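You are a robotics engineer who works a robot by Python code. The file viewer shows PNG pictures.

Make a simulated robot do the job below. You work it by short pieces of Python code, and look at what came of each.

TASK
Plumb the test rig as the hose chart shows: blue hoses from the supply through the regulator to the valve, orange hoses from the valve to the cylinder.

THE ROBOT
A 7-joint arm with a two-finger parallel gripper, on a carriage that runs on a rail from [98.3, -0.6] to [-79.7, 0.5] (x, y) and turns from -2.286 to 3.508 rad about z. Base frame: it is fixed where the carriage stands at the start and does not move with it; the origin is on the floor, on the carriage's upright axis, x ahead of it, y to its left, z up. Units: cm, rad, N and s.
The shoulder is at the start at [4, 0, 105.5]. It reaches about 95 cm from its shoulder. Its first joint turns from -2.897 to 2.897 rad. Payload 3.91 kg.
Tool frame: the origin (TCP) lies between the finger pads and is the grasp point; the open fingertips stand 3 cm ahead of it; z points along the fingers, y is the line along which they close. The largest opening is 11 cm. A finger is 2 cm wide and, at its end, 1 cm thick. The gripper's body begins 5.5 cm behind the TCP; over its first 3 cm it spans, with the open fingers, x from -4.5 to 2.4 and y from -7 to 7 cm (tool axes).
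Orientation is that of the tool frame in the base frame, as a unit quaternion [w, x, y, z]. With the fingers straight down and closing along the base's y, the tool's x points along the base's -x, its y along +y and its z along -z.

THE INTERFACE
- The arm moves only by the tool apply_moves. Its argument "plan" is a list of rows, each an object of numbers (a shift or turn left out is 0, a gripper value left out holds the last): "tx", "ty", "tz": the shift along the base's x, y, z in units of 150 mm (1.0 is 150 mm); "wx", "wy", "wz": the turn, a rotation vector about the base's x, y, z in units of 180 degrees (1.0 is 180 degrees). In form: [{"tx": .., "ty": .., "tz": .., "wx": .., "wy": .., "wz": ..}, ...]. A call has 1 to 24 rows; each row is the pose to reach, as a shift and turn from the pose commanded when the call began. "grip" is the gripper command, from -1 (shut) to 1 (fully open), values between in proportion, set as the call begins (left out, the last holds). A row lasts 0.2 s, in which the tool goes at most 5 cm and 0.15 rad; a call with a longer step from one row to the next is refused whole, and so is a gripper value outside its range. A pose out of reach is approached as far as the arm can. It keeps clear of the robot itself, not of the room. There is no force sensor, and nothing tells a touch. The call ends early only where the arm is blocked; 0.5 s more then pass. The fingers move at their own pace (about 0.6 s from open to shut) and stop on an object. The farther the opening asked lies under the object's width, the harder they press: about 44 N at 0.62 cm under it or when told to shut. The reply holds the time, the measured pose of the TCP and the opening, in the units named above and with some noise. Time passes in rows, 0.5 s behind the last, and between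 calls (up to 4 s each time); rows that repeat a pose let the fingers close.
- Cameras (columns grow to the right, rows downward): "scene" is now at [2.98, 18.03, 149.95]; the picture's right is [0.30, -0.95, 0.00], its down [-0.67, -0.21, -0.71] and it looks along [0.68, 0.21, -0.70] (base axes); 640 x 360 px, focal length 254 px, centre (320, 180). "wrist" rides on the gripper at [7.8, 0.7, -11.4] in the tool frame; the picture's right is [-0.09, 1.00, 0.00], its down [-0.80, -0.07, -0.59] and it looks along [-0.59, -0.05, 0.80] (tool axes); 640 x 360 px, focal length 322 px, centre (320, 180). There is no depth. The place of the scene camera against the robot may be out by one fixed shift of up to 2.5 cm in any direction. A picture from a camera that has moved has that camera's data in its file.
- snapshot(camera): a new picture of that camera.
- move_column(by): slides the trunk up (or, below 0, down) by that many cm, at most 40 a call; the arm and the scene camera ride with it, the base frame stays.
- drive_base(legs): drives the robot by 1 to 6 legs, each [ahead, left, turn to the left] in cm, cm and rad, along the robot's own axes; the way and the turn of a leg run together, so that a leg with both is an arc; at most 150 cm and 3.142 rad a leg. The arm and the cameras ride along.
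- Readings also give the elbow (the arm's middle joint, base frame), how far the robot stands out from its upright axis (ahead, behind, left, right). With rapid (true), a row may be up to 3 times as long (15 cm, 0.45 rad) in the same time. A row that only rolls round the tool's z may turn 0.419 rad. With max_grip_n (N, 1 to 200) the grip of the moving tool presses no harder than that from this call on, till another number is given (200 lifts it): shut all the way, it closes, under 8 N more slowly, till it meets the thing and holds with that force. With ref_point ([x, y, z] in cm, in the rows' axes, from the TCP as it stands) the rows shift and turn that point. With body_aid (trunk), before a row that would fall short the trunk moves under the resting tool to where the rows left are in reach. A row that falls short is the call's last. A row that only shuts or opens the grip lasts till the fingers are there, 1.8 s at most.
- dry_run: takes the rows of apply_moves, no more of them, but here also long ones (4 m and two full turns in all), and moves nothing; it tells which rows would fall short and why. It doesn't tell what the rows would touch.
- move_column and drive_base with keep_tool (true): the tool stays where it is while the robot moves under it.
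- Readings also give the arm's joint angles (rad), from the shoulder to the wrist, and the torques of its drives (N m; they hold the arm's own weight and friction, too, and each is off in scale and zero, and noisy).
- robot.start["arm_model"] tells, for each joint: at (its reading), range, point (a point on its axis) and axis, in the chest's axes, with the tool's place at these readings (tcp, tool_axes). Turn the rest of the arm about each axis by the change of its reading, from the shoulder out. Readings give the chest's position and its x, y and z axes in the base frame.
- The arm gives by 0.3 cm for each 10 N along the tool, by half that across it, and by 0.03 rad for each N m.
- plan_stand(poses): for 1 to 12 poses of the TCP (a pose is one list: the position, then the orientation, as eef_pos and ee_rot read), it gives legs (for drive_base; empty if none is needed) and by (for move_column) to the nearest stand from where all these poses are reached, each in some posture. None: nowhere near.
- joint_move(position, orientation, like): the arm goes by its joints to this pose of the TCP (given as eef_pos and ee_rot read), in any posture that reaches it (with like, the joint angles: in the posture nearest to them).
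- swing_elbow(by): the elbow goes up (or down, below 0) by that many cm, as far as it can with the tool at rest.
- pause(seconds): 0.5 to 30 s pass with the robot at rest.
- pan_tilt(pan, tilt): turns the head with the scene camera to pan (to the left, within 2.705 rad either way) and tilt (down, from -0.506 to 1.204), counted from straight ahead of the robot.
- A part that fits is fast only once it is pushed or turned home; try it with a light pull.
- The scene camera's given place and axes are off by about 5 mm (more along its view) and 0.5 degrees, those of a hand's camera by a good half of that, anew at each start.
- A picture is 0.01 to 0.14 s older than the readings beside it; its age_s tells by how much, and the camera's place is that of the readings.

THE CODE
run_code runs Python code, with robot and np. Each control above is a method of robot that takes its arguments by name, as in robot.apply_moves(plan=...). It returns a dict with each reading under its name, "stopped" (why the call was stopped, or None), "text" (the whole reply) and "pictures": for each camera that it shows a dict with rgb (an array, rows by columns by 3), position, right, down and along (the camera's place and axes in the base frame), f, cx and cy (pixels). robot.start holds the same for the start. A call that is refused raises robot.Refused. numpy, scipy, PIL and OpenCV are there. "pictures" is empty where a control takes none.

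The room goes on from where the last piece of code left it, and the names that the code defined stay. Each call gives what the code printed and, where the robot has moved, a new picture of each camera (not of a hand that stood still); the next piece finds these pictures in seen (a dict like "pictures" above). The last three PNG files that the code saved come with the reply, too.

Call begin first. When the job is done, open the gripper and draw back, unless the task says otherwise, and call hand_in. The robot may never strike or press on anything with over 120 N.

Request:
begin()

```text
The code runs in /workdir/runs/start0.
clock: 0.0
eef_pos: [46.08, -2.52, 114.04]
ee_rot: [0.0, 0.0, 1.0, 0.001]
width: 11.02
joint angles: [-0.051, 0.086, -0.119, 1.824, 0.01, 1.232, -0.07]
joint torques: [0.65, -17.72, -0.51, -5.8, 0.07, -0.06, 0.07]
elbow: [10.85, -0.15, 142.91]
trunk travel left (down, up): [-50.0, 9.0]
robot x, y, heading: [-0.28, -0.02, -0.003]
stands out: [119.4, 100.8, 26.6, 20.9]
chest position: [0.0, -0.01, 105.48]
chest axes: [[1.0, 0.0, 0.0], [0.0, 1.0, 0.0], [0.0, 0.0, 1.0]]
head pan, tilt: [0.302, 0.778]
at 0 s; pictures: scene, wrist
```

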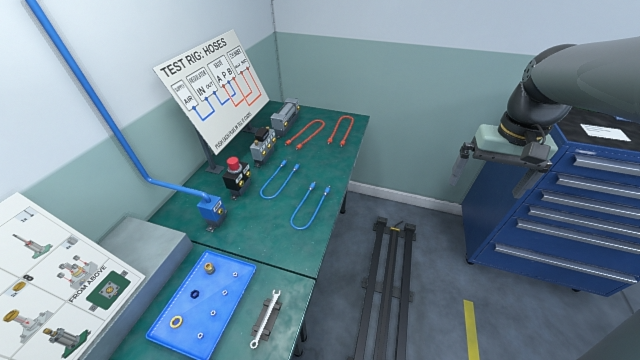

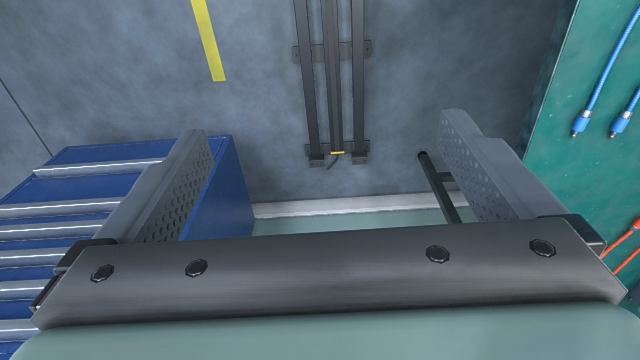

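```python
import numpy as np, json
from PIL import Image
s=robot.start
for k,v in s.items():
    if k!='pictures': print(k, v)
for c,p in s['pictures'].items():
    print(c,{k:v for k,v in p.items() if k!='rgb'})
im=Image.fromarray(s['pictures']['scene']['rgb'])
im.crop((140,20,400,250)).resize((1300,1150),Image.LANCZOS).save('a.png')
```

```text
stopped None
text clock: 0.0
eef_pos: [46.08, -2.52, 114.04]
ee_rot: [0.0, 0.0, 1.0, 0.001]
width: 11.02
joint angles: [-0.051, 0.086, -0.119, 1.824, 0.01, 1.232, -0.07]
joint torques: [0.65, -17.72, -0.51, -5.8, 0.07, -0.06, 0.07]
elbow: [10.85, -0.15, 142.91]
trunk travel left (down, up): [-50.0, 9.0]
robot x, y, heading: [-0.28, -0.02, -0.003]
stands out: [119.4, 100.8, 26.6, 20.9]
chest position: [0.0, -0.01, 105.48]
chest axes: [[1.0, 0.0, 0.0], [0.0, 1.0, 0.0], [0.0, 0.0, 1.0]]
head pan, tilt: [0.302, 0.778]
clock 0.0
eef_pos [46.08, -2.52, 114.04]
ee_rot [0.0, 0.0, 1.0, 0.001]
width 11.02
joint angles [-0.051, 0.086, -0.119, 1.824, 0.01, 1.232, -0.07]
joint torques [0.65, -17.72, -0.51, -5.8, 0.07, -0.06, 0.07]
elbow [10.85, -0.15, 142.91]
trunk travel left (down, up) [-50.0, 9.0]
robot x, y, heading [-0.28, -0.02, -0.003]
stands out [119.4, 100.8, 26.6, 20.9]
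chest position [0.0, -0.01, 105.48]
chest axes [[1.0, 0.0, 0.0], [0.0, 1.0, 0.0], [0.0, 0.0, 1.0]]
head pan, tilt [0.302, 0.778]
arm_model {'at': [-0.05131, 0.08639, -0.11798, 1.82387, 0.01117, 1.23185, -0.07034], 'range': [[-2.86234, 2.86234], [-1.46608, 2.05949], [-2.56563, 2.56563], [0.03491, 2.56563], [-2.86234, 2.86234], [-2.00713, 2.00713], [-3.00197, 3.00197]], 'point': [[4.0, 0.0, -16.0], [4.0, 0.0, 0.0], [4.98, 0.05, 11.36], [11.03, -0.09, 37.53], [23.13, -0.89, 37.27], [46.16, -2.51, 29.13], [46.16, -2.5, 22.13]], 'axis': [[0.0, 0.0, -1.0], [-0.0512, 0.9987, 0.0], [0.0861, 0.0044, 0.9963], [0.0663, 0.9977, -0.0102], [0.9408, -0.0659, -0.3324], [0.07, 0.9975, 0.0004], [0.0001, 0.0004, -1.0]], 'slides': [False, False, False, False, False, False, False], 'tcp': [46.16, -2.5, 8.63], 'tool_axes': [[-1.0, -0.0002, -0.0001], [-0.0002, 1.0, 0.0004], [0.0001, 0.0004, -1.0]]}
scene {'position': array([  2.98,  18.03, 149.95]), 'right': array([ 0.298 , -0.9546,  0.    ]), 'down': array([-0.6704, -0.2093, -0.7118]), 'along': array([ 0.6795,  0.2122, -0.7024]), 'f': 254.3, 'cx': 320.0, 'cy': 180.0, 'age_s': 0.094}
wrist {'position': array([ 38.42,  -1.8 , 125.55]), 'right': array([ 8.560e-02,  9.963e-01, -3.000e-04]), 'down': array([ 0.8006, -0.0686,  0.5951]), 'along': array([ 0.593 , -0.0512, -0.8036]), 'f': 322.4, 'cx': 320.0, 'cy': 180.0, 'age_s': 0.119}
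at 0 s; pictures: a.png
```

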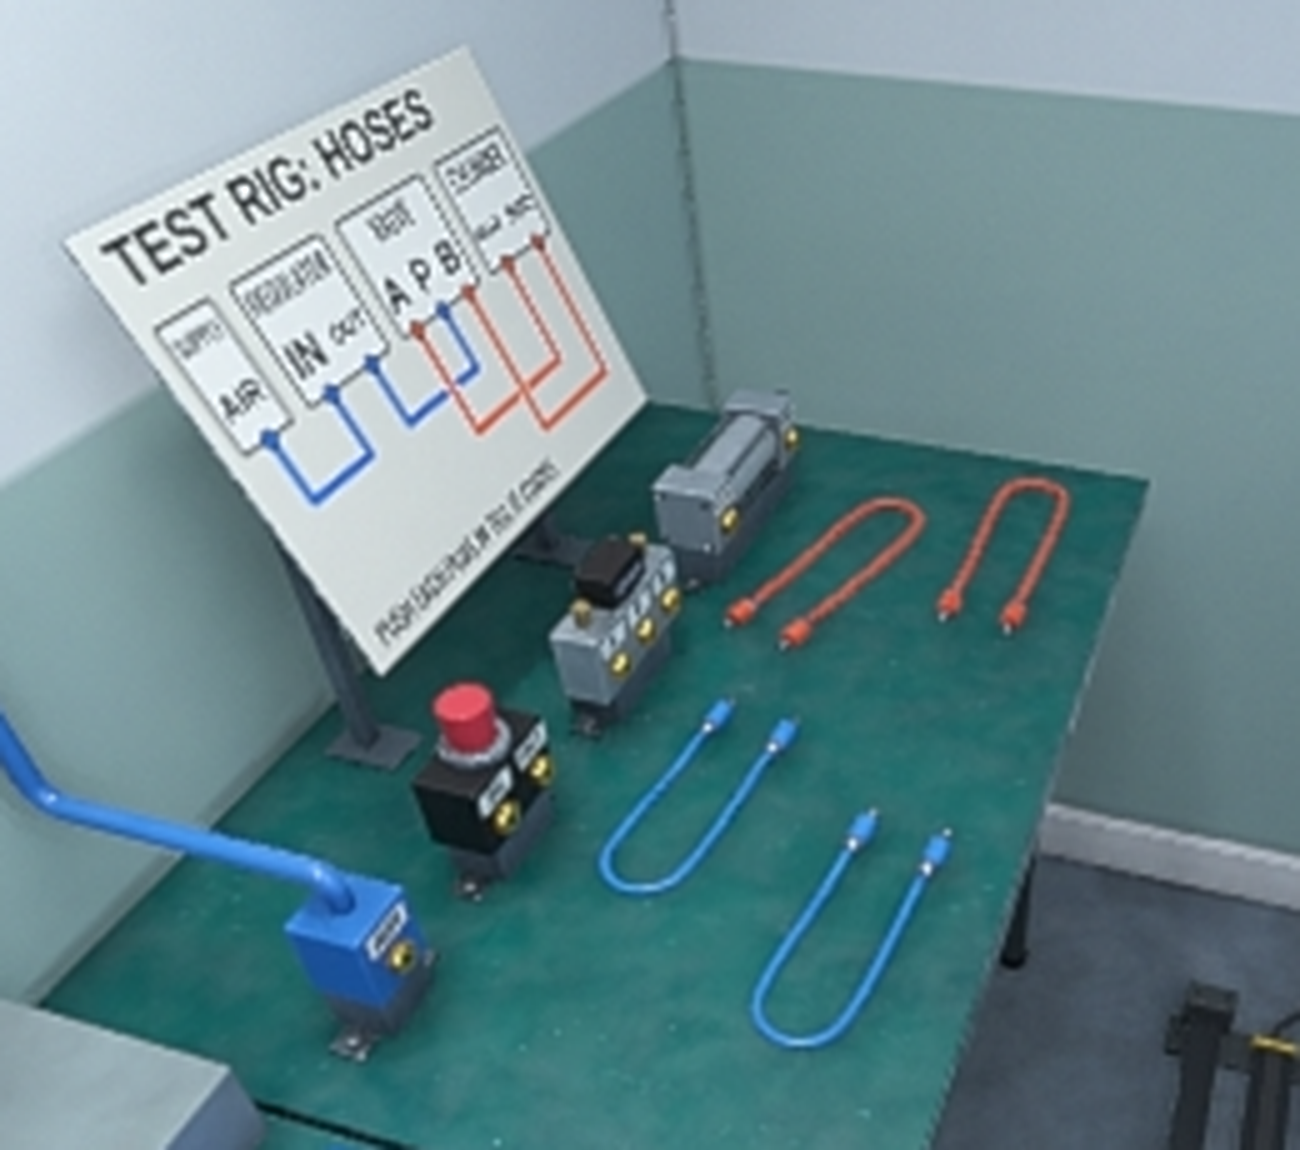

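```python
import cv2
from scipy.spatial.transform import Rotation as Rot
np.set_printoptions(precision=2,suppress=True)
def ray(p,u,v):
    d=p['along']+p['right']*(u-p['cx'])/p['f']+p['down']*(v-p['cy'])/p['f']
    return np.array(p['position']),d/np.linalg.norm(d)
def onz(p,u,v,z):
    o,d=ray(p,u,v); return o+d*(z-o[2])/d[2]
def proj(p,X):
    d=np.array(X)-p['position']; z=d@p['along']
    return np.array([p['cx']+p['f']*(d@p['right'])/z,p['cy']+p['f']*(d@p['down'])/z])
def tri(obs):
    A=np.zeros((3,3));b=np.zeros(3)
    for p,u,v in obs:
        o,d=ray(p,u,v);M=np.eye(3)-np.outer(d,d);A+=M;b+=M@o
    X=np.linalg.solve(A,b)
    return X,[np.round(proj(p,X)-[u,v],1) for p,u,v in obs]
S0=s['pictures']['scene'];W0=s['pictures']['wrist']
print(tri([(S0,313,184),(W0,575,135)]))
print(tri([(S0,329,186),(W0,612,136)]))
for z in (70,75,80):
  print(z)
  for n,(u,v) in dict(corner=(369,116),edge=(316,279),sup=(211,229),reg=(234,197),valve=(257,164),cyl=(278,137),b1=(313,184),o=(328,144),o2=(287,144)).items():
    print(n,onz(S0,u,v,z))
print(onz(S0,400,227,0))
```

```text
(array([71.12, 42.11, 74.73]), [array([0.5, 2.9]), array([3.9, 5.7])])
(array([60.79, 32.97, 89.17]), [array([-0.1, -1.9]), array([-2.5, -4.5])])
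70
corner [141.35  30.4   70.  ]
edge [36.76 29.93 70.  ]
sup [43.22 73.36 70.  ]
reg [59.9  73.57 70.  ]
valve [81.74 74.18 70.  ]
cyl [105.13  73.7   70.  ]
b1 [77.01 44.38 70.  ]
o [107.14  46.18  70.  ]
o2 [100.75  66.63  70.  ]
75
corner [132.7   29.62  75.  ]
edge [34.64 29.18 75.  ]
sup [40.71 69.9  75.  ]
reg [56.34 70.1  75.  ]
valve [76.82 70.67 75.  ]
cyl [98.74 70.21 75.  ]
b1 [72.38 42.73 75.  ]
o [100.62  44.42  75.  ]
o2 [94.64 63.59 75.  ]
80
corner [124.05  28.85  80.  ]
edge [32.53 28.44 80.  ]
sup [38.19 66.44 80.  ]
reg [52.78 66.63 80.  ]
valve [71.89 67.16 80.  ]
cyl [92.35 66.73 80.  ]
b1 [67.75 41.08 80.  ]
o [94.11 42.66 80.  ]
o2 [88.52 60.55 80.  ]
[119.74  -4.77   0.  ]
at 0 s; pictures: none, as the robot has not moved
```

```python
r=robot.drive_base(legs=[[72,0,0]]);print(r['text'])
r=robot.drive_base(legs=[[0,0,1.574]]);print(r['text'])
r=robot.pan_tilt(pan=0,tilt=0.8);print(r['text'])
```

```text
clock: 4.0
eef_pos: [119.09, -3.04, 114.17]
ee_rot: [0.0, -0.001, 1.0, 0.001]
width: 11.02
joint angles: [-0.051, 0.086, -0.119, 1.824, 0.01, 1.232, -0.07]
joint torques: [0.72, -18.21, -0.65, -5.26, 0.12, -0.15, 0.12]
elbow: [83.77, -0.48, 142.82]
trunk travel left (down, up): [-50.0, 9.0]
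robot x, y, heading: [72.84, -0.01, -0.003]
stands out: [50.7, 173.7, 26.6, 20.9]
chest position: [72.97, -0.51, 105.53]
chest axes: [[1.0, 0.0008, 0.0], [-0.0008, 1.0, 0.0], [0.0, 0.0, 1.0]]
head pan, tilt: [0.302, 0.778]
clock: 8.1
eef_pos: [76.27, 45.57, 114.11]
ee_rot: [0.0, -0.7, 0.714, 0.0]
width: 11.02
joint angles: [-0.052, 0.086, -0.119, 1.824, 0.01, 1.232, -0.07]
joint torques: [0.84, -17.88, -0.71, -5.42, 0.15, -0.11, 0.07]
elbow: [73.18, 10.52, 142.94]
trunk travel left (down, up): [-50.0, 9.0]
robot x, y, heading: [73.02, -0.12, 1.55]
stands out: [50.7, 20.9, 173.7, 46.6]
chest position: [72.96, -0.5, 105.53]
chest axes: [[0.02, 0.9998, 0.0], [-0.9998, 0.02, 0.0], [0.0, 0.0, 1.0]]
head pan, tilt: [0.302, 0.778]
clock: 9.3
eef_pos: [76.31, 45.57, 114.11]
ee_rot: [0.001, -0.699, 0.715, 0.0]
width: 11.02
joint angles: [-0.051, 0.086, -0.119, 1.824, 0.01, 1.232, -0.07]
joint torques: [0.51, -17.79, -0.79, -5.76, 0.08, -0.03, 0.08]
elbow: [73.18, 10.52, 142.94]
trunk travel left (down, up): [-50.0, 9.0]
robot x, y, heading: [73.02, -0.12, 1.548]
stands out: [50.7, 20.9, 173.7, 46.6]
chest position: [72.96, -0.5, 105.53]
chest axes: [[0.0205, 0.9998, 0.0], [-0.9998, 0.0205, 0.0], [0.0, 0.0, 1.0]]
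head pan, tilt: [0.0, 0.801]
at 9 s; pictures: scene, wrist
```

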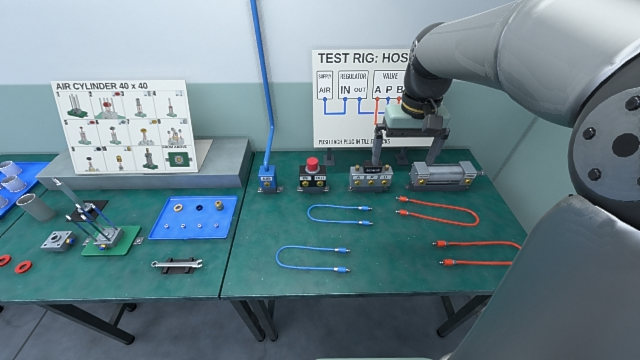

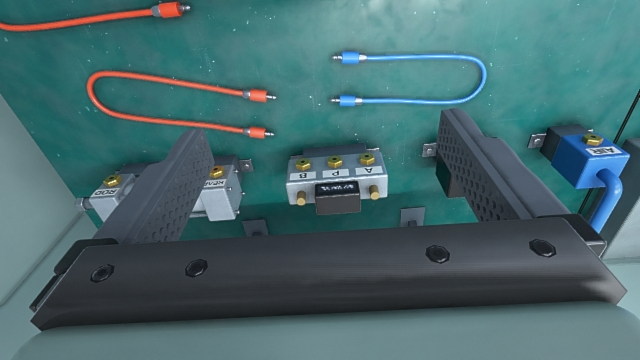

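```python
def crop(p,box,k,name,grid=True,step=10):
    from PIL import ImageDraw
    im=Image.fromarray(p['rgb']).crop(box).resize(((box[2]-box[0])*k,(box[3]-box[1])*k),Image.BICUBIC)
    if grid:
        d=ImageDraw.Draw(im)
        for u in range((box[0]//step+1)*step,box[2],step):
            x=(u-box[0]+0.5)*k; d.line([(x,0),(x,6)],fill='yellow'); d.text((x-8,7),str(u),fill='yellow')
        for v in range((box[1]//step+1)*step,box[3],step):
            y=(v-box[1]+0.5)*k; d.line([(0,y),(6,y)],fill='yellow'); d.text((8,y-5),str(v),fill='yellow')
    im.save(name)
S1=seen['scene'];W1=seen['wrist']
crop(S1,(240,130,530,290),5,'a.png')
crop(W1,(220,30,420,220),6,'b.png')
for p in (S1,W1): print({k:v for k,v in p.items() if k!='rgb'})
```

```text
{'position': array([ 57.95,   3.16, 149.73]), 'right': array([ 1.  , -0.02,  0.  ]), 'down': array([-0.02, -0.72, -0.7 ]), 'along': array([ 0.01,  0.7 , -0.72]), 'f': 254.3, 'cx': 320.0, 'cy': 180.0, 'age_s': 0.118}
{'position': array([ 75.49,  37.94, 125.47]), 'right': array([-0.99,  0.11, -0.  ]), 'down': array([0.09, 0.8 , 0.59]), 'along': array([ 0.07,  0.59, -0.8 ]), 'f': 322.4, 'cx': 320.0, 'cy': 180.0, 'age_s': 0.109}
at 9 s; pictures: a.png, b.png
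```

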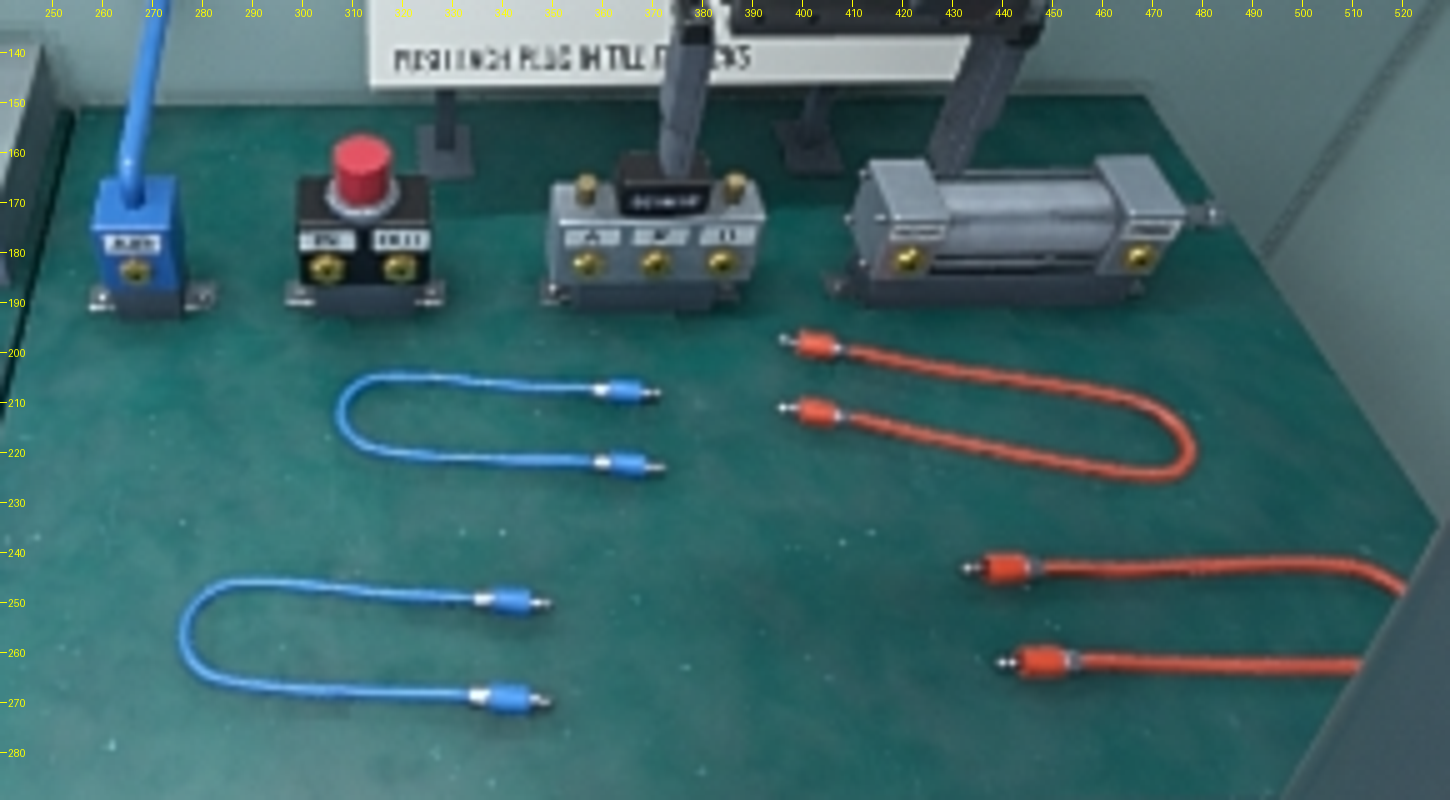

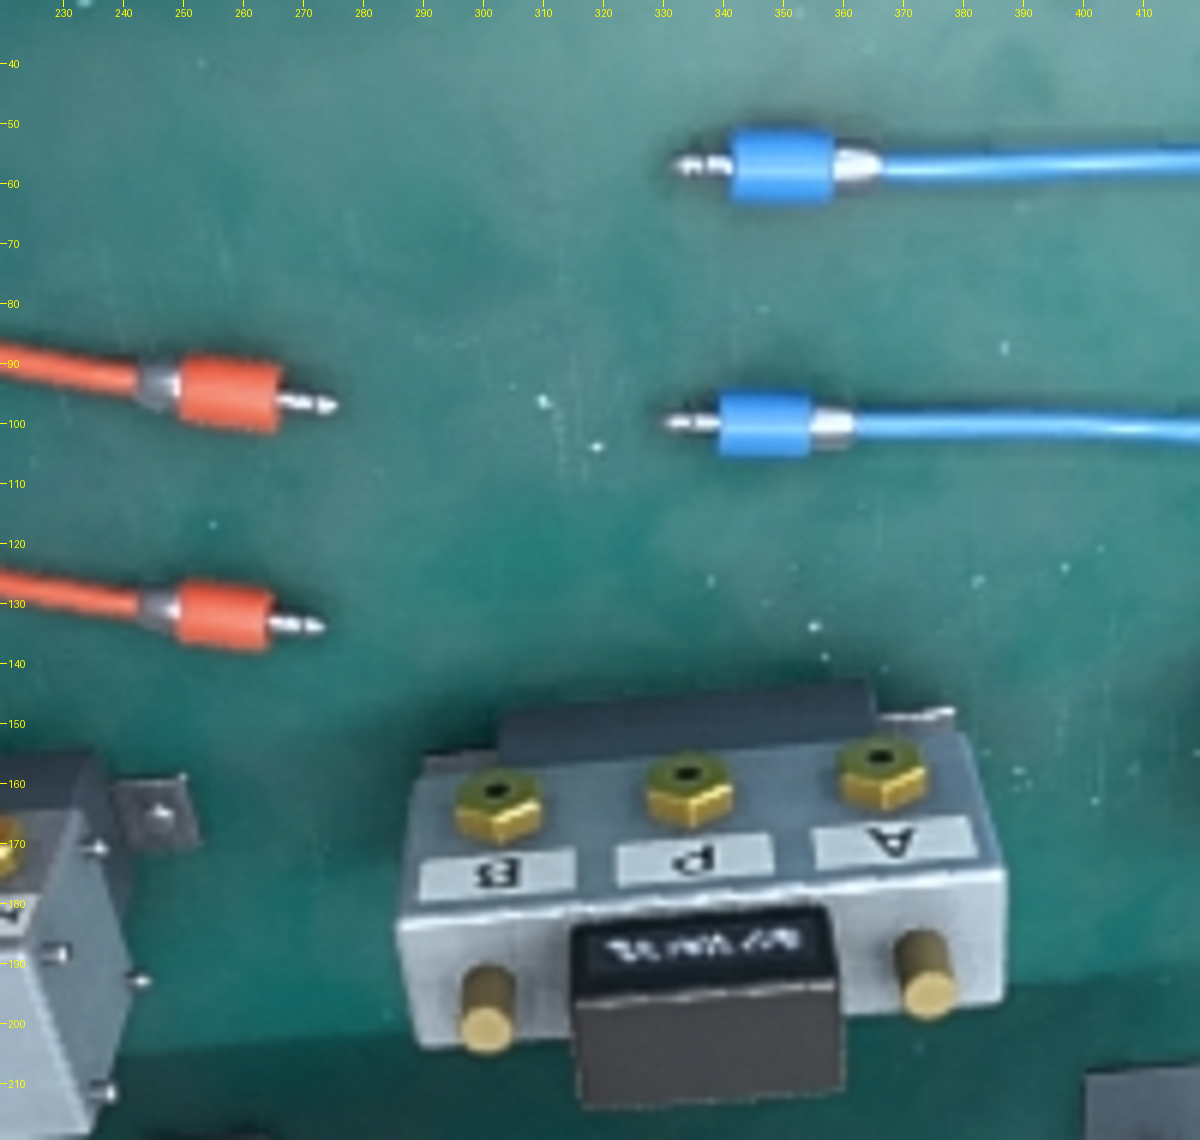

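```python
np.set_printoptions(precision=3,suppress=True,linewidth=160)
def q2R(q): return Rot.from_quat([q[1],q[2],q[3],q[0]]).as_matrix()
def R2q(R):
    q=Rot.from_matrix(R).as_quat(); return [float(q[3]),float(q[0]),float(q[1]),float(q[2])]
def ori(yaw,tilt,roll=0):
    y=np.radians(yaw);t=np.radians(tilt)
    f=np.array([np.cos(y),np.sin(y),0]);Z=np.array([0,0,1.])
    z=f*np.sin(t)-Z*np.cos(t);x=-(f*np.cos(t)+Z*np.sin(t))
    R=np.column_stack([x,np.cross(z,x),z])
    return Rot.from_rotvec(f*np.radians(roll)).as_matrix()@R
last=r
CMD=[np.array(r['eef_pos']),q2R(r['ee_rot'])]
def pose(r=None):
    r=r or last
    return np.array(r['eef_pos']),q2R(r['ee_rot'])
def mkrow(p,R,p0,R0):
    d=(p-p0)/15;w=Rot.from_matrix(R@R0.T).as_rotvec()/np.pi
    return dict(tx=float(d[0]),ty=float(d[1]),tz=float(d[2]),wx=float(w[0]),wy=float(w[1]),wz=float(w[2]))
def path(p0,R0,wps,step,astep):
    out=[]
    for p,R in wps:
        p=np.array(p,float)
        w=Rot.from_matrix(R@R0.T).as_rotvec()
        n=int(max(1,np.ceil(np.linalg.norm(p-p0)/step),np.ceil(np.linalg.norm(w)/astep)))
        for i in range(1,n+1):
            out.append((p0+(p-p0)*i/n,Rot.from_rotvec(w*i/n).as_matrix()@R0))
        p0,R0=p,R
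    return out
def run(pts,**kw):
    global last
    for i in range(0,len(pts),24):
        ch=pts[i:i+24]
        last=robot.apply_moves(plan=[mkrow(p,R,*CMD) for p,R in ch],**kw)
        CMD[0],CMD[1]=ch[-1]
        p,R=pose()
        if last['stopped']:
            print('STOPPED',last['stopped'],last['text']); CMD[0],CMD[1]=p,R
            raise RuntimeError('stopped')
    return last
def err():
    p,R=pose()
    return p-CMD[0],np.degrees(Rot.from_matrix(R@CMD[1].T).as_rotvec())
def go(p,R=None,step=3,astep=0.1,hold=1,quiet=False,**kw):
    R=CMD[1] if R is None else R
    pts=path(CMD[0],CMD[1],[(p,R)],step,astep)
    pts+= [pts[-1]]*hold
    run(pts,**kw)
    if not quiet: print('at',last['eef_pos'],'err',*err(),'w',last['width'],'q',last['joint angles'])
    return last
def dry(wps):
    pts=path(CMD[0],CMD[1],wps,30,0.8)
    return robot.dry_run(plan=[mkrow(p,R,*CMD) for p,R in pts])['text']
for i in range(5):
    t=robot.snapshot(camera='wrist')
    pp=t['pictures']['wrist']
    print(t.get('eef_pos'),t.get('ee_rot'),pp['position'],pp['along'],pp['right'])
print(t['text'])
go([76,40,105],ori(90,30))
print(last['text'],last['pictures'].keys())
```

```text
None None [ 75.49  37.94 125.47] [ 0.066  0.59  -0.804] [-0.994  0.109 -0.001]
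None None [ 75.49  37.94 125.47] [ 0.066  0.59  -0.804] [-0.994  0.109 -0.001]
None None [ 75.49  37.94 125.47] [ 0.066  0.59  -0.804] [-0.994  0.109 -0.001]
None None [ 75.49  37.94 125.47] [ 0.066  0.59  -0.804] [-0.994  0.109 -0.001]
None None [ 75.49  37.94 125.47] [ 0.066  0.59  -0.804] [-0.994  0.109 -0.001]
taken
at [76.04, 40.27, 105.22] err [0.04 0.27 0.22] [-0.158  0.157  0.042] w 11.02 q [-0.07, -0.185, -0.15, 2.466, 0.084, 0.34, -0.178]
clock: 10.9
eef_pos: [76.04, 40.27, 105.22]
ee_rot: [-0.181, 0.683, -0.683, -0.183]
width: 11.02
joint angles: [-0.07, -0.185, -0.15, 2.466, 0.084, 0.34, -0.178]
joint torques: [0.44, -8.77, -0.82, -5.46, 0.16, -0.63, 0.09]
elbow: [73.87, 0.71, 143.37]
joints allow a turn about the tool's z of: [4.189, -4.014]
trunk travel left (down, up): [-50.0, 9.0]
robot x, y, heading: [73.02, -0.12, 1.548]
stands out: [43.1, 20.9, 173.7, 46.6]
chest position: [72.97, -0.48, 105.53]
chest axes: [[0.0205, 0.9998, -0.0002], [-0.9998, 0.0205, 0.0001], [0.0001, 0.0002, 1.0]]
head pan, tilt: [0.0, 0.801] dict_keys([])
at 11 s; pictures: scene, wrist
```

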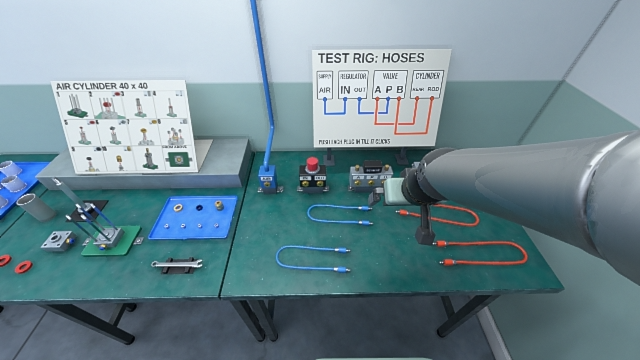

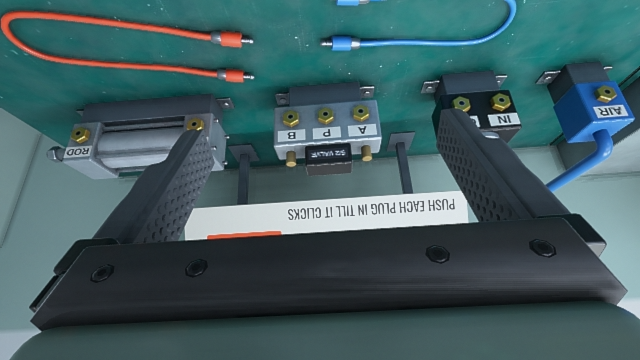

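```python
crop(seen['scene'],(305,40,460,200),7,'a.png',grid=False)
for i in range(6):
    last=robot.pause(seconds=0.5); print(last['eef_pos'],last['ee_rot'],*err())
    t=robot.snapshot(camera='wrist'); pp=t['pictures']['wrist'];print('   ',pp['position'],pp['along'].tolist(),pp['right'].tolist())
```

```text
[76.04, 40.26, 105.25] [-0.181, 0.684, -0.683, -0.183] [0.04 0.26 0.25] [-0.179  0.136  0.12 ]
    [ 75.31  27.89 111.07] [0.0494, 0.9128, -0.4054] [-0.9962, 0.0744, 0.0461]
[76.04, 40.26, 105.25] [-0.181, 0.684, -0.683, -0.183] [0.04 0.26 0.25] [-0.179  0.136  0.12 ]
    [ 75.27  27.9  111.16] [0.0508, 0.913, -0.4049] [-0.9961, 0.0755, 0.0454]
[76.04, 40.26, 105.25] [-0.181, 0.684, -0.683, -0.183] [0.04 0.26 0.25] [-0.179  0.136  0.12 ]
    [ 75.27  27.9  111.16] [0.0507, 0.913, -0.4049] [-0.9961, 0.0755, 0.0454]
[76.04, 40.26, 105.25] [-0.181, 0.684, -0.683, -0.183] [0.04 0.26 0.25] [-0.179  0.136  0.12 ]
    [ 75.27  27.9  111.16] [0.0508, 0.913, -0.4049] [-0.9961, 0.0756, 0.0454]
[76.04, 40.26, 105.25] [-0.181, 0.684, -0.683, -0.183] [0.04 0.26 0.25] [-0.179  0.136  0.12 ]
    [ 75.27  27.9  111.16] [0.0507, 0.913, -0.4049] [-0.9961, 0.0755, 0.0454]
[76.04, 40.26, 105.25] [-0.181, 0.684, -0.683, -0.183] [0.04 0.26 0.25] [-0.179  0.136  0.12 ]
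    [ 75.27  27.9  111.16] [0.0507, 0.913, -0.4049] [-0.9961, 0.0755, 0.0454]
at 14 s; pictures: scene, wrist, a.png
```

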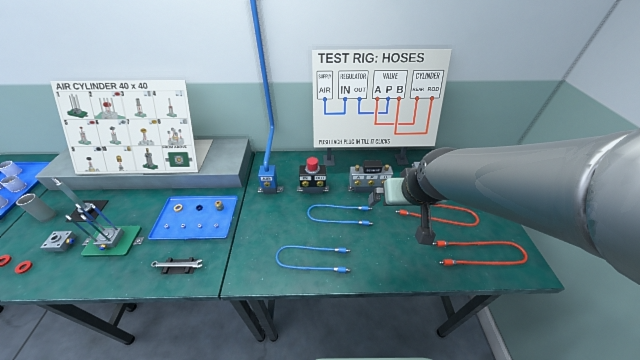

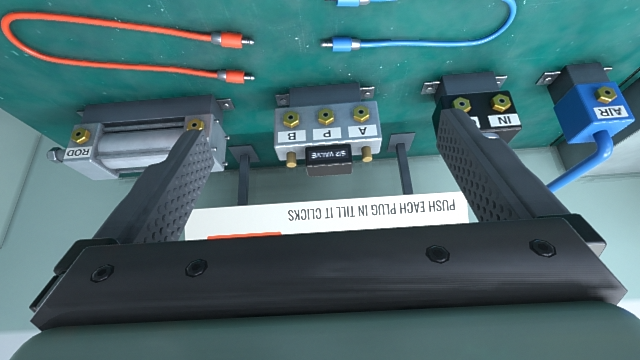

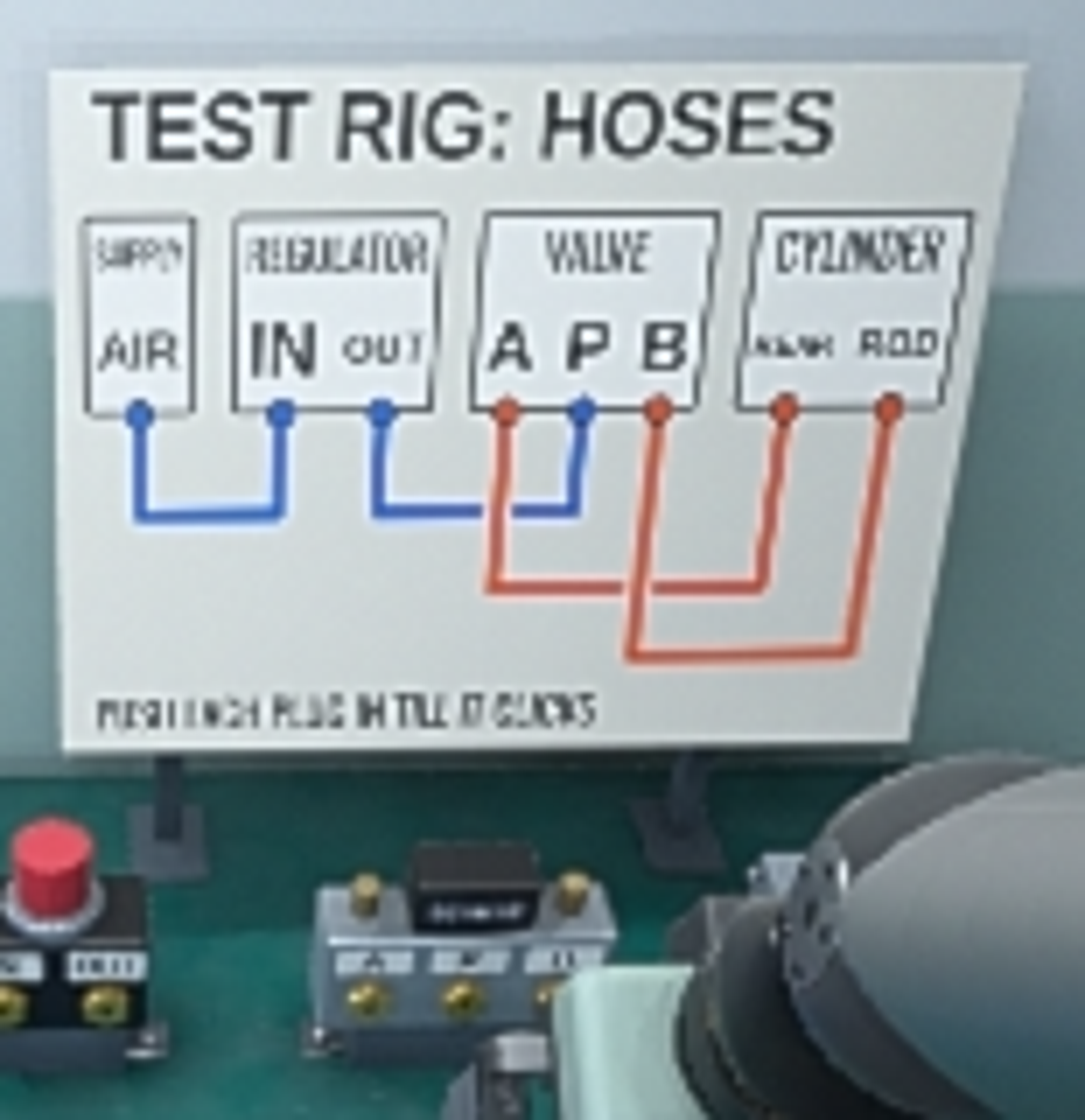

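```python
SH=[]
def shot(n=1,cam='wrist'):
    global last
    last=robot.pause(seconds=0.5)
    ims=[]
    for i in range(n):
        p=dict(robot.snapshot(camera=cam)['pictures'][cam]); ims.append(p['rgb'].astype(float))
    p['rgb']=np.mean(ims,0).round().astype(np.uint8)
    p['eef']=pose(); p['q']=last['joint angles']; p['w']=last['width']
    if cam=='wrist': SH.append(p)
    return p
def sheet(ps,name,cols=2):
    rows=(len(ps)+cols-1)//cols
    im=Image.new('RGB',(640*cols,360*rows))
    for i,p in enumerate(ps): im.paste(Image.fromarray(p['rgb']),(640*(i%cols),360*(i//cols)))
    im.save(name)
shot()
for p,R in [([78,54,96],ori(90,25)),([100,54,96],ori(90,25)),([98,52,96],ori(120,20)),([90,50,98],ori(150,5)),([62,52,98],ori(30,5)),([58,52,96],ori(60,20)),([50,54,96],ori(90,25))]:
    go(p,R); shot()
sheet(SH,'a.png')
```

```text
at [78.09, 54.12, 96.11] err [0.09 0.12 0.11] [-0.092 -0.132  0.22 ] w 11.02 q [-0.035, 0.349, -0.157, 2.107, 0.387, 0.274, -0.478]
at [100.06, 54.01, 95.84] err [ 0.06  0.01 -0.16] [ 0.084 -0.149  0.299] w 11.02 q [0.576, 0.497, 0.026, 1.852, 0.501, 0.468, -0.995]
at [98.03, 51.99, 96.2] err [ 0.03 -0.01  0.2 ] [ 0.116 -0.12   0.121] w 11.02 q [0.686, 0.518, 0.145, 1.796, 0.374, 0.705, -1.382]
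at [90.08, 50.1, 98.03] err [0.08 0.1  0.03] [-0.259  0.054 -0.037] w 11.02 q [0.478, 0.431, 0.141, 1.833, 0.033, 0.871, -1.442]
at [62.0, 52.04, 98.05] err [0.   0.04 0.05] [-0.246  0.3    0.296] w 11.02 q [-0.487, 0.436, -0.265, 1.84, 0.045, 0.857, 1.239]
at [57.83, 51.98, 96.12] err [-0.17 -0.02  0.12] [-0.39  -0.065  0.268] w 11.02 q [-0.67, 0.428, -0.286, 1.965, -0.293, 0.574, 1.152]
at [49.92, 54.08, 96.07] err [-0.08  0.08  0.07] [ 0.163 -0.193  0.123] w 11.02 q [-0.63, 0.457, -0.133, 1.92, -0.384, 0.407, 0.824]
at 33 s; pictures: scene, wrist, a.png
```

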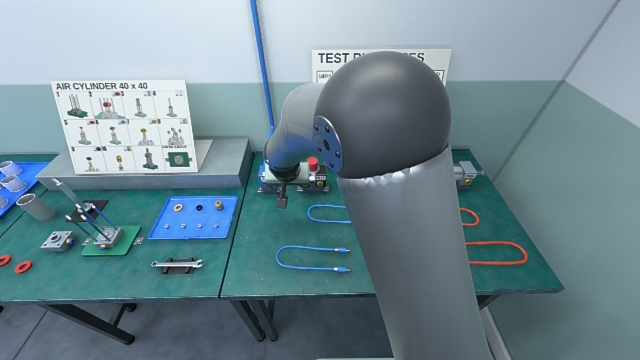

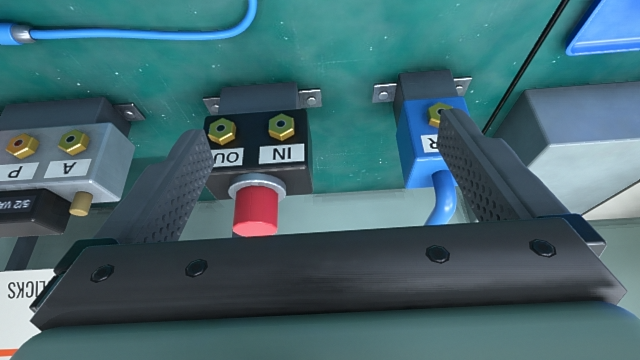

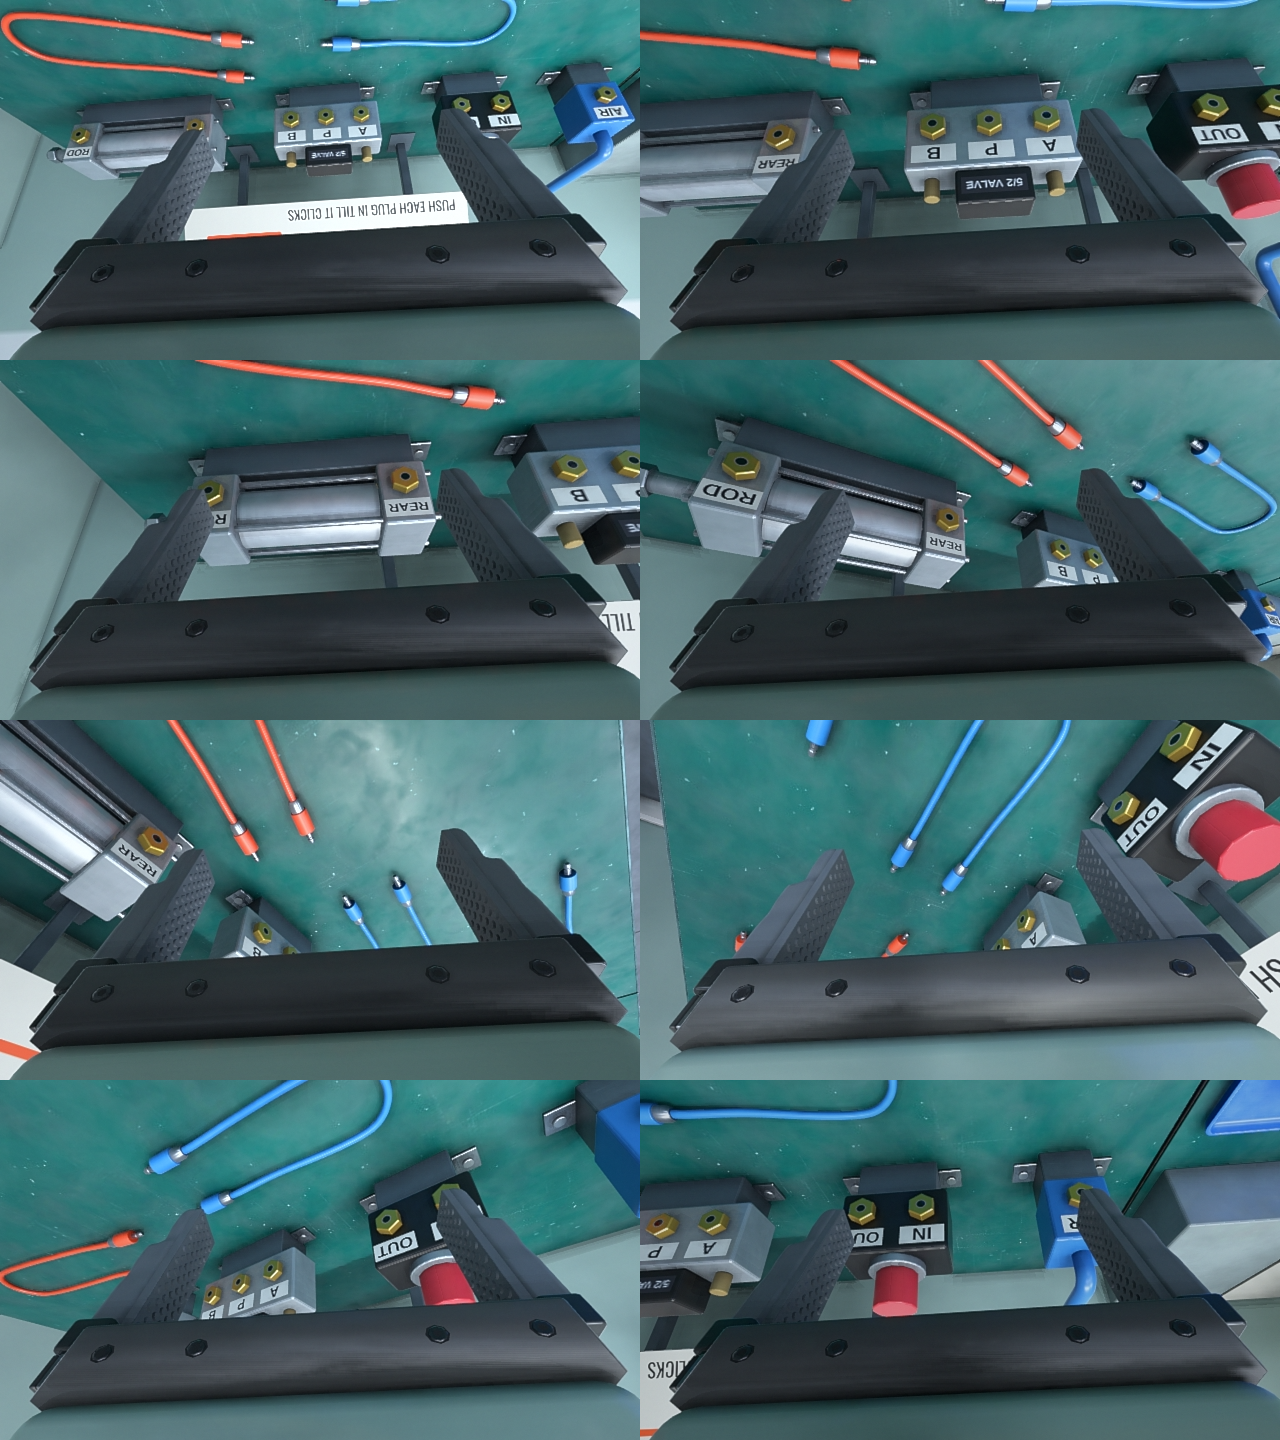

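```python
from scipy import ndimage as ndi
from scipy.optimize import least_squares
def hole(p,uv,rad=6):
    # centre of the dark blob nearest uv
    u,v=int(round(uv[0])),int(round(uv[1]));h=rad+8
    if u<h or v<h or u>639-h or v>359-h: return None
    k=6
    pa=cv2.resize(p['rgb'][v-h:v+h+1,u-h:u+h+1].astype(np.float32),None,fx=k,fy=k,interpolation=cv2.INTER_CUBIC)
    yel=(pa[...,0]+pa[...,1])/2-pa[...,2]
    m=yel>25
    lab,n=ndi.label(ndi.binary_fill_holes(m)&~m)
    best=None
    for i in range(1,n+1):
        mm=lab==i
        if mm.sum()<2*k*k: continue
        if pa[mm].mean()>80: continue
        c=np.array(ndi.center_of_mass(mm))[::-1]
        c=(c+0.5)/k-0.5+[u-h,v-h]
        d=np.linalg.norm(c-uv)
        if d<rad and (best is None or d<best[0]): best=(d,c,mm.sum()/k/k)
    return None if best is None else (best[1],best[2])
man={'AIR':{0:(606,93)},'IN':{0:(501,102),7:(281,124),5:(535,20)},'OUT':{0:(461,103),1:(572,103),5:(478,87),6:(388,140),7:(221,129)},
'A':{0:(361,111),1:(405,116),6:(272,190),7:(70,141),5:(385,202)},'P':{0:(325,114),1:(348,119),6:(239,201),7:(17,145),3:(453,195)},'B':{0:(290,117),1:(292,123),2:(571,106),3:(422,189),4:(265,211),6:(212,213)},
'REAR':{0:(196,124),1:(138,134),2:(405,120),3:(310,158),4:(156,118)},'ROD':{0:(79,134),2:(210,132),3:(101,104)}}
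for n,d in man.items():
    ob=[]
    for i,uv in d.items():
        hh=hole(SH[i],np.array(uv,float))
        if hh: ob.append((SH[i],*hh[0]))
        else: print('miss',n,i)
    if len(ob)>1: print(n,*tri(ob))
```

```text
IN [53.557 63.277 86.248] [array([-0.4,  0.7]), array([2.3, 0.8]), array([-3.9,  0.7])]
miss OUT 0
miss OUT 5
OUT [58.618 63.027 86.367] [array([0.1, 0.2]), array([-1.3, -0.3]), array([1.1, 0.4])]
miss A 6
miss A 5
A [71.536 62.833 86.398] [array([-0.1,  0. ]), array([ 0.1, -0.4]), array([0.1, 0.2])]
miss P 3
P [76.108 62.894 86.349] [array([-0. ,  0.1]), array([ 0.1, -0.1]), array([-0.9, -0.2]), array([1.4, 0.4])]
miss B 3
miss B 4
B [80.701 62.925 86.33 ] [array([0.1, 0.3]), array([0.2, 0.2]), array([-0.2, -0.3]), array([-0.2, -0.2])]
miss REAR 0
REAR [93.779 62.983 86.242] [array([-0.4,  0.5]), array([-2.2,  0.3]), array([-0.5, -0.5]), array([3. , 2.2])]
miss ROD 2
ROD [109.811  62.932  86.211] [array([0.2, 0.4]), array([-0. , -0.7])]
at 33 s; pictures: none, as the robot has not moved
```

```python
print('blue far tip',tri([(W1,330.5,100),(SH[0],321,43),(SH[4],346,176),(SH[5],301,175)]))
print('blue near tip',tri([(W1,331.5,57),(SH[4],394,153),(SH[5],252,153),(SH[6],146,92)]))
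print('or far tip',tri([(W1,273.5,134),(SH[0],255,78),(SH[1],236,61),(SH[2],505,41),(SH[4],257,140)]))
print('knob top',tri([(SH[7],255,224),(SH[1],612,200),(SH[5],612,130)]))
print('solenoid',tri([(W1,315.5,196),(SH[1],316,200),(SH[0],306,163)]))
crop(SH[4],(200,40,440,220),5,'a.png')
crop(SH[5],(100,40,340,220),5,'b.png')
```

```text
blue far tip (array([76.042, 56.378, 80.893]), [array([-0.1, -0.5]), array([-0.9,  0.9]), array([-1.1,  1.4]), array([-1. , -1.8])])
blue near tip (array([75.585, 50.488, 80.744]), [array([-1.7,  0.2]), array([-0.9,  2.1]), array([-1.1, -1.6]), array([ 0. , -0.7])])
or far tip (array([85.26 , 61.043, 80.863]), [array([ 0.6, -0.1]), array([-1.1, -0.3]), array([-0.1,  0.8]), array([-4.1,  0.3]), array([2.5, 2.4])])
knob top (array([56.118, 66.95 , 93.396]), [array([ 3.2, -0.8]), array([0. , 3.6]), array([-8.2,  0.2])])
solenoid (array([79.049, 64.747, 92.411]), [array([ 0.2, -0. ]), array([ 0.2, -1.3]), array([-0.3,  0.9])])
at 33 s; pictures: a.png, b.png
```

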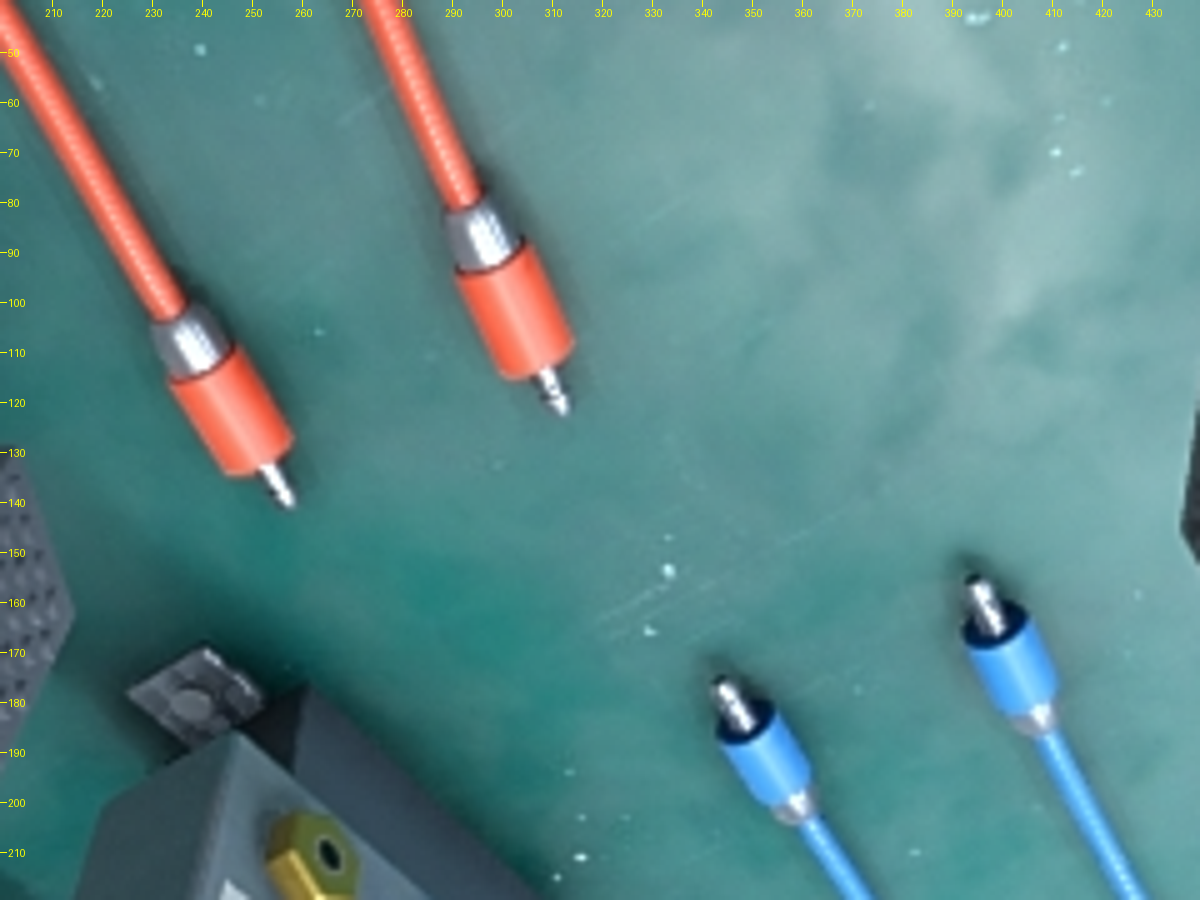

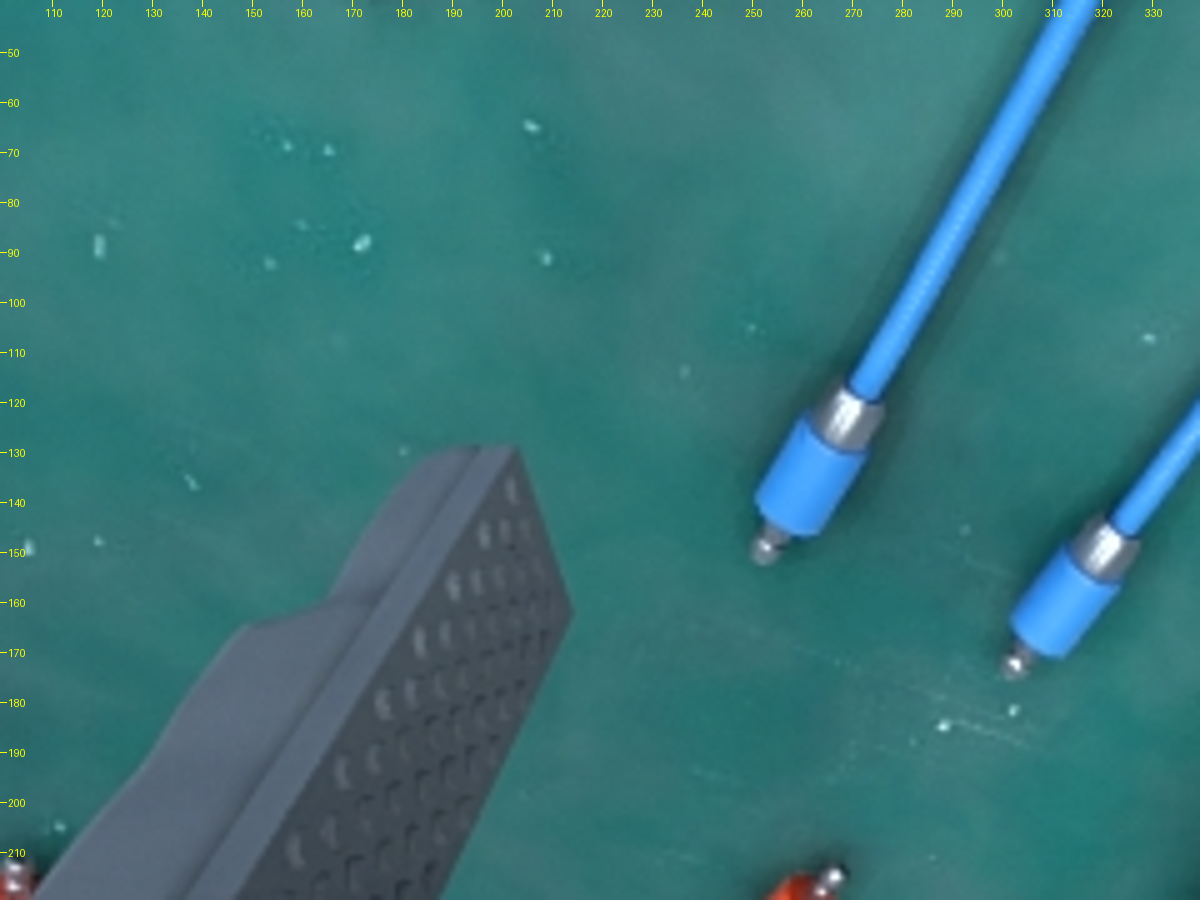

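```python
n0=len(SH)
for p,R in [([45,55,90],ori(90,30)),([56,55,90],ori(90,30)),([60,45,92],ori(45,10)),([60,40,90],ori(0,10)),([66,52,90],ori(20,10)),([76,55,90],ori(90,30)),([76,48,92],ori(90,0)),([88,44,92],ori(135,10)),([92,42,92],ori(170,10)),([94,55,90],ori(90,30)),([108,55,90],ori(90,30))]:
    go(p,R); shot()
sheet(SH[n0:],'a.png')
```

```text
at [44.9, 55.11, 89.96] err [-0.1   0.11 -0.04] [-0.179  0.136  0.12 ] w 11.02 q [-0.859, 0.646, -0.312, 1.873, -0.468, 0.241, 1.058]
at [55.95, 55.11, 90.13] err [-0.05  0.11  0.13] [-0.179  0.292  0.162] w 11.02 q [-0.661, 0.55, -0.307, 2.058, -0.517, 0.082, 0.92]
at [60.0, 45.24, 92.07] err [0.   0.24 0.07] [0.189 0.015 0.111] w 11.02 q [-0.625, 0.398, -0.262, 2.131, -0.112, 0.552, 1.241]
at [59.95, 40.09, 90.2] err [-0.05  0.09  0.2 ] [0.114 0.13  0.01 ] w 11.02 q [-0.836, 0.431, -0.45, 2.201, 0.042, 0.614, 1.934]
at [65.93, 52.13, 89.96] err [-0.07  0.13 -0.04] [-0.031 -0.026  0.226] w 11.02 q [-0.506, 0.571, -0.337, 1.922, 0.014, 0.649, 1.407]
at [75.96, 55.03, 90.04] err [-0.04  0.03  0.04] [ 0.233 -0.048  0.49 ] w 11.02 q [0.108, 0.476, 0.065, 2.164, -0.524, -0.028, 0.44]
at [76.06, 48.07, 92.22] err [0.06 0.07 0.22] [-0.081  0.243  0.162] w 11.02 q [0.456, 0.476, 0.487, 2.037, -0.33, 0.705, 0.216]
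at [87.94, 43.99, 91.97] err [-0.06 -0.01 -0.03] [-0.191 -0.116  0.269] w 11.02 q [1.086, 0.518, 0.81, 2.133, -0.375, 0.6, -0.862]
at [91.93, 42.29, 92.07] err [-0.07  0.29  0.07] [ 0.055 -0.105  0.209] w 11.02 q [1.278, 0.641, 0.96, 2.059, -0.496, 0.791, -1.461]
at [94.08, 55.03, 89.83] err [ 0.08  0.03 -0.17] [ 0.098 -0.027  0.413] w 11.02 q [0.843, 0.613, 0.478, 2.0, -0.094, 0.12, -0.442]
at [108.16, 54.95, 90.0] err [ 0.16 -0.05  0.  ] [0.077 0.078 0.021] w 11.02 q [1.11, 0.789, 0.59, 1.716, -0.152, 0.337, -0.639]
at 61 s; pictures: scene, wrist
```

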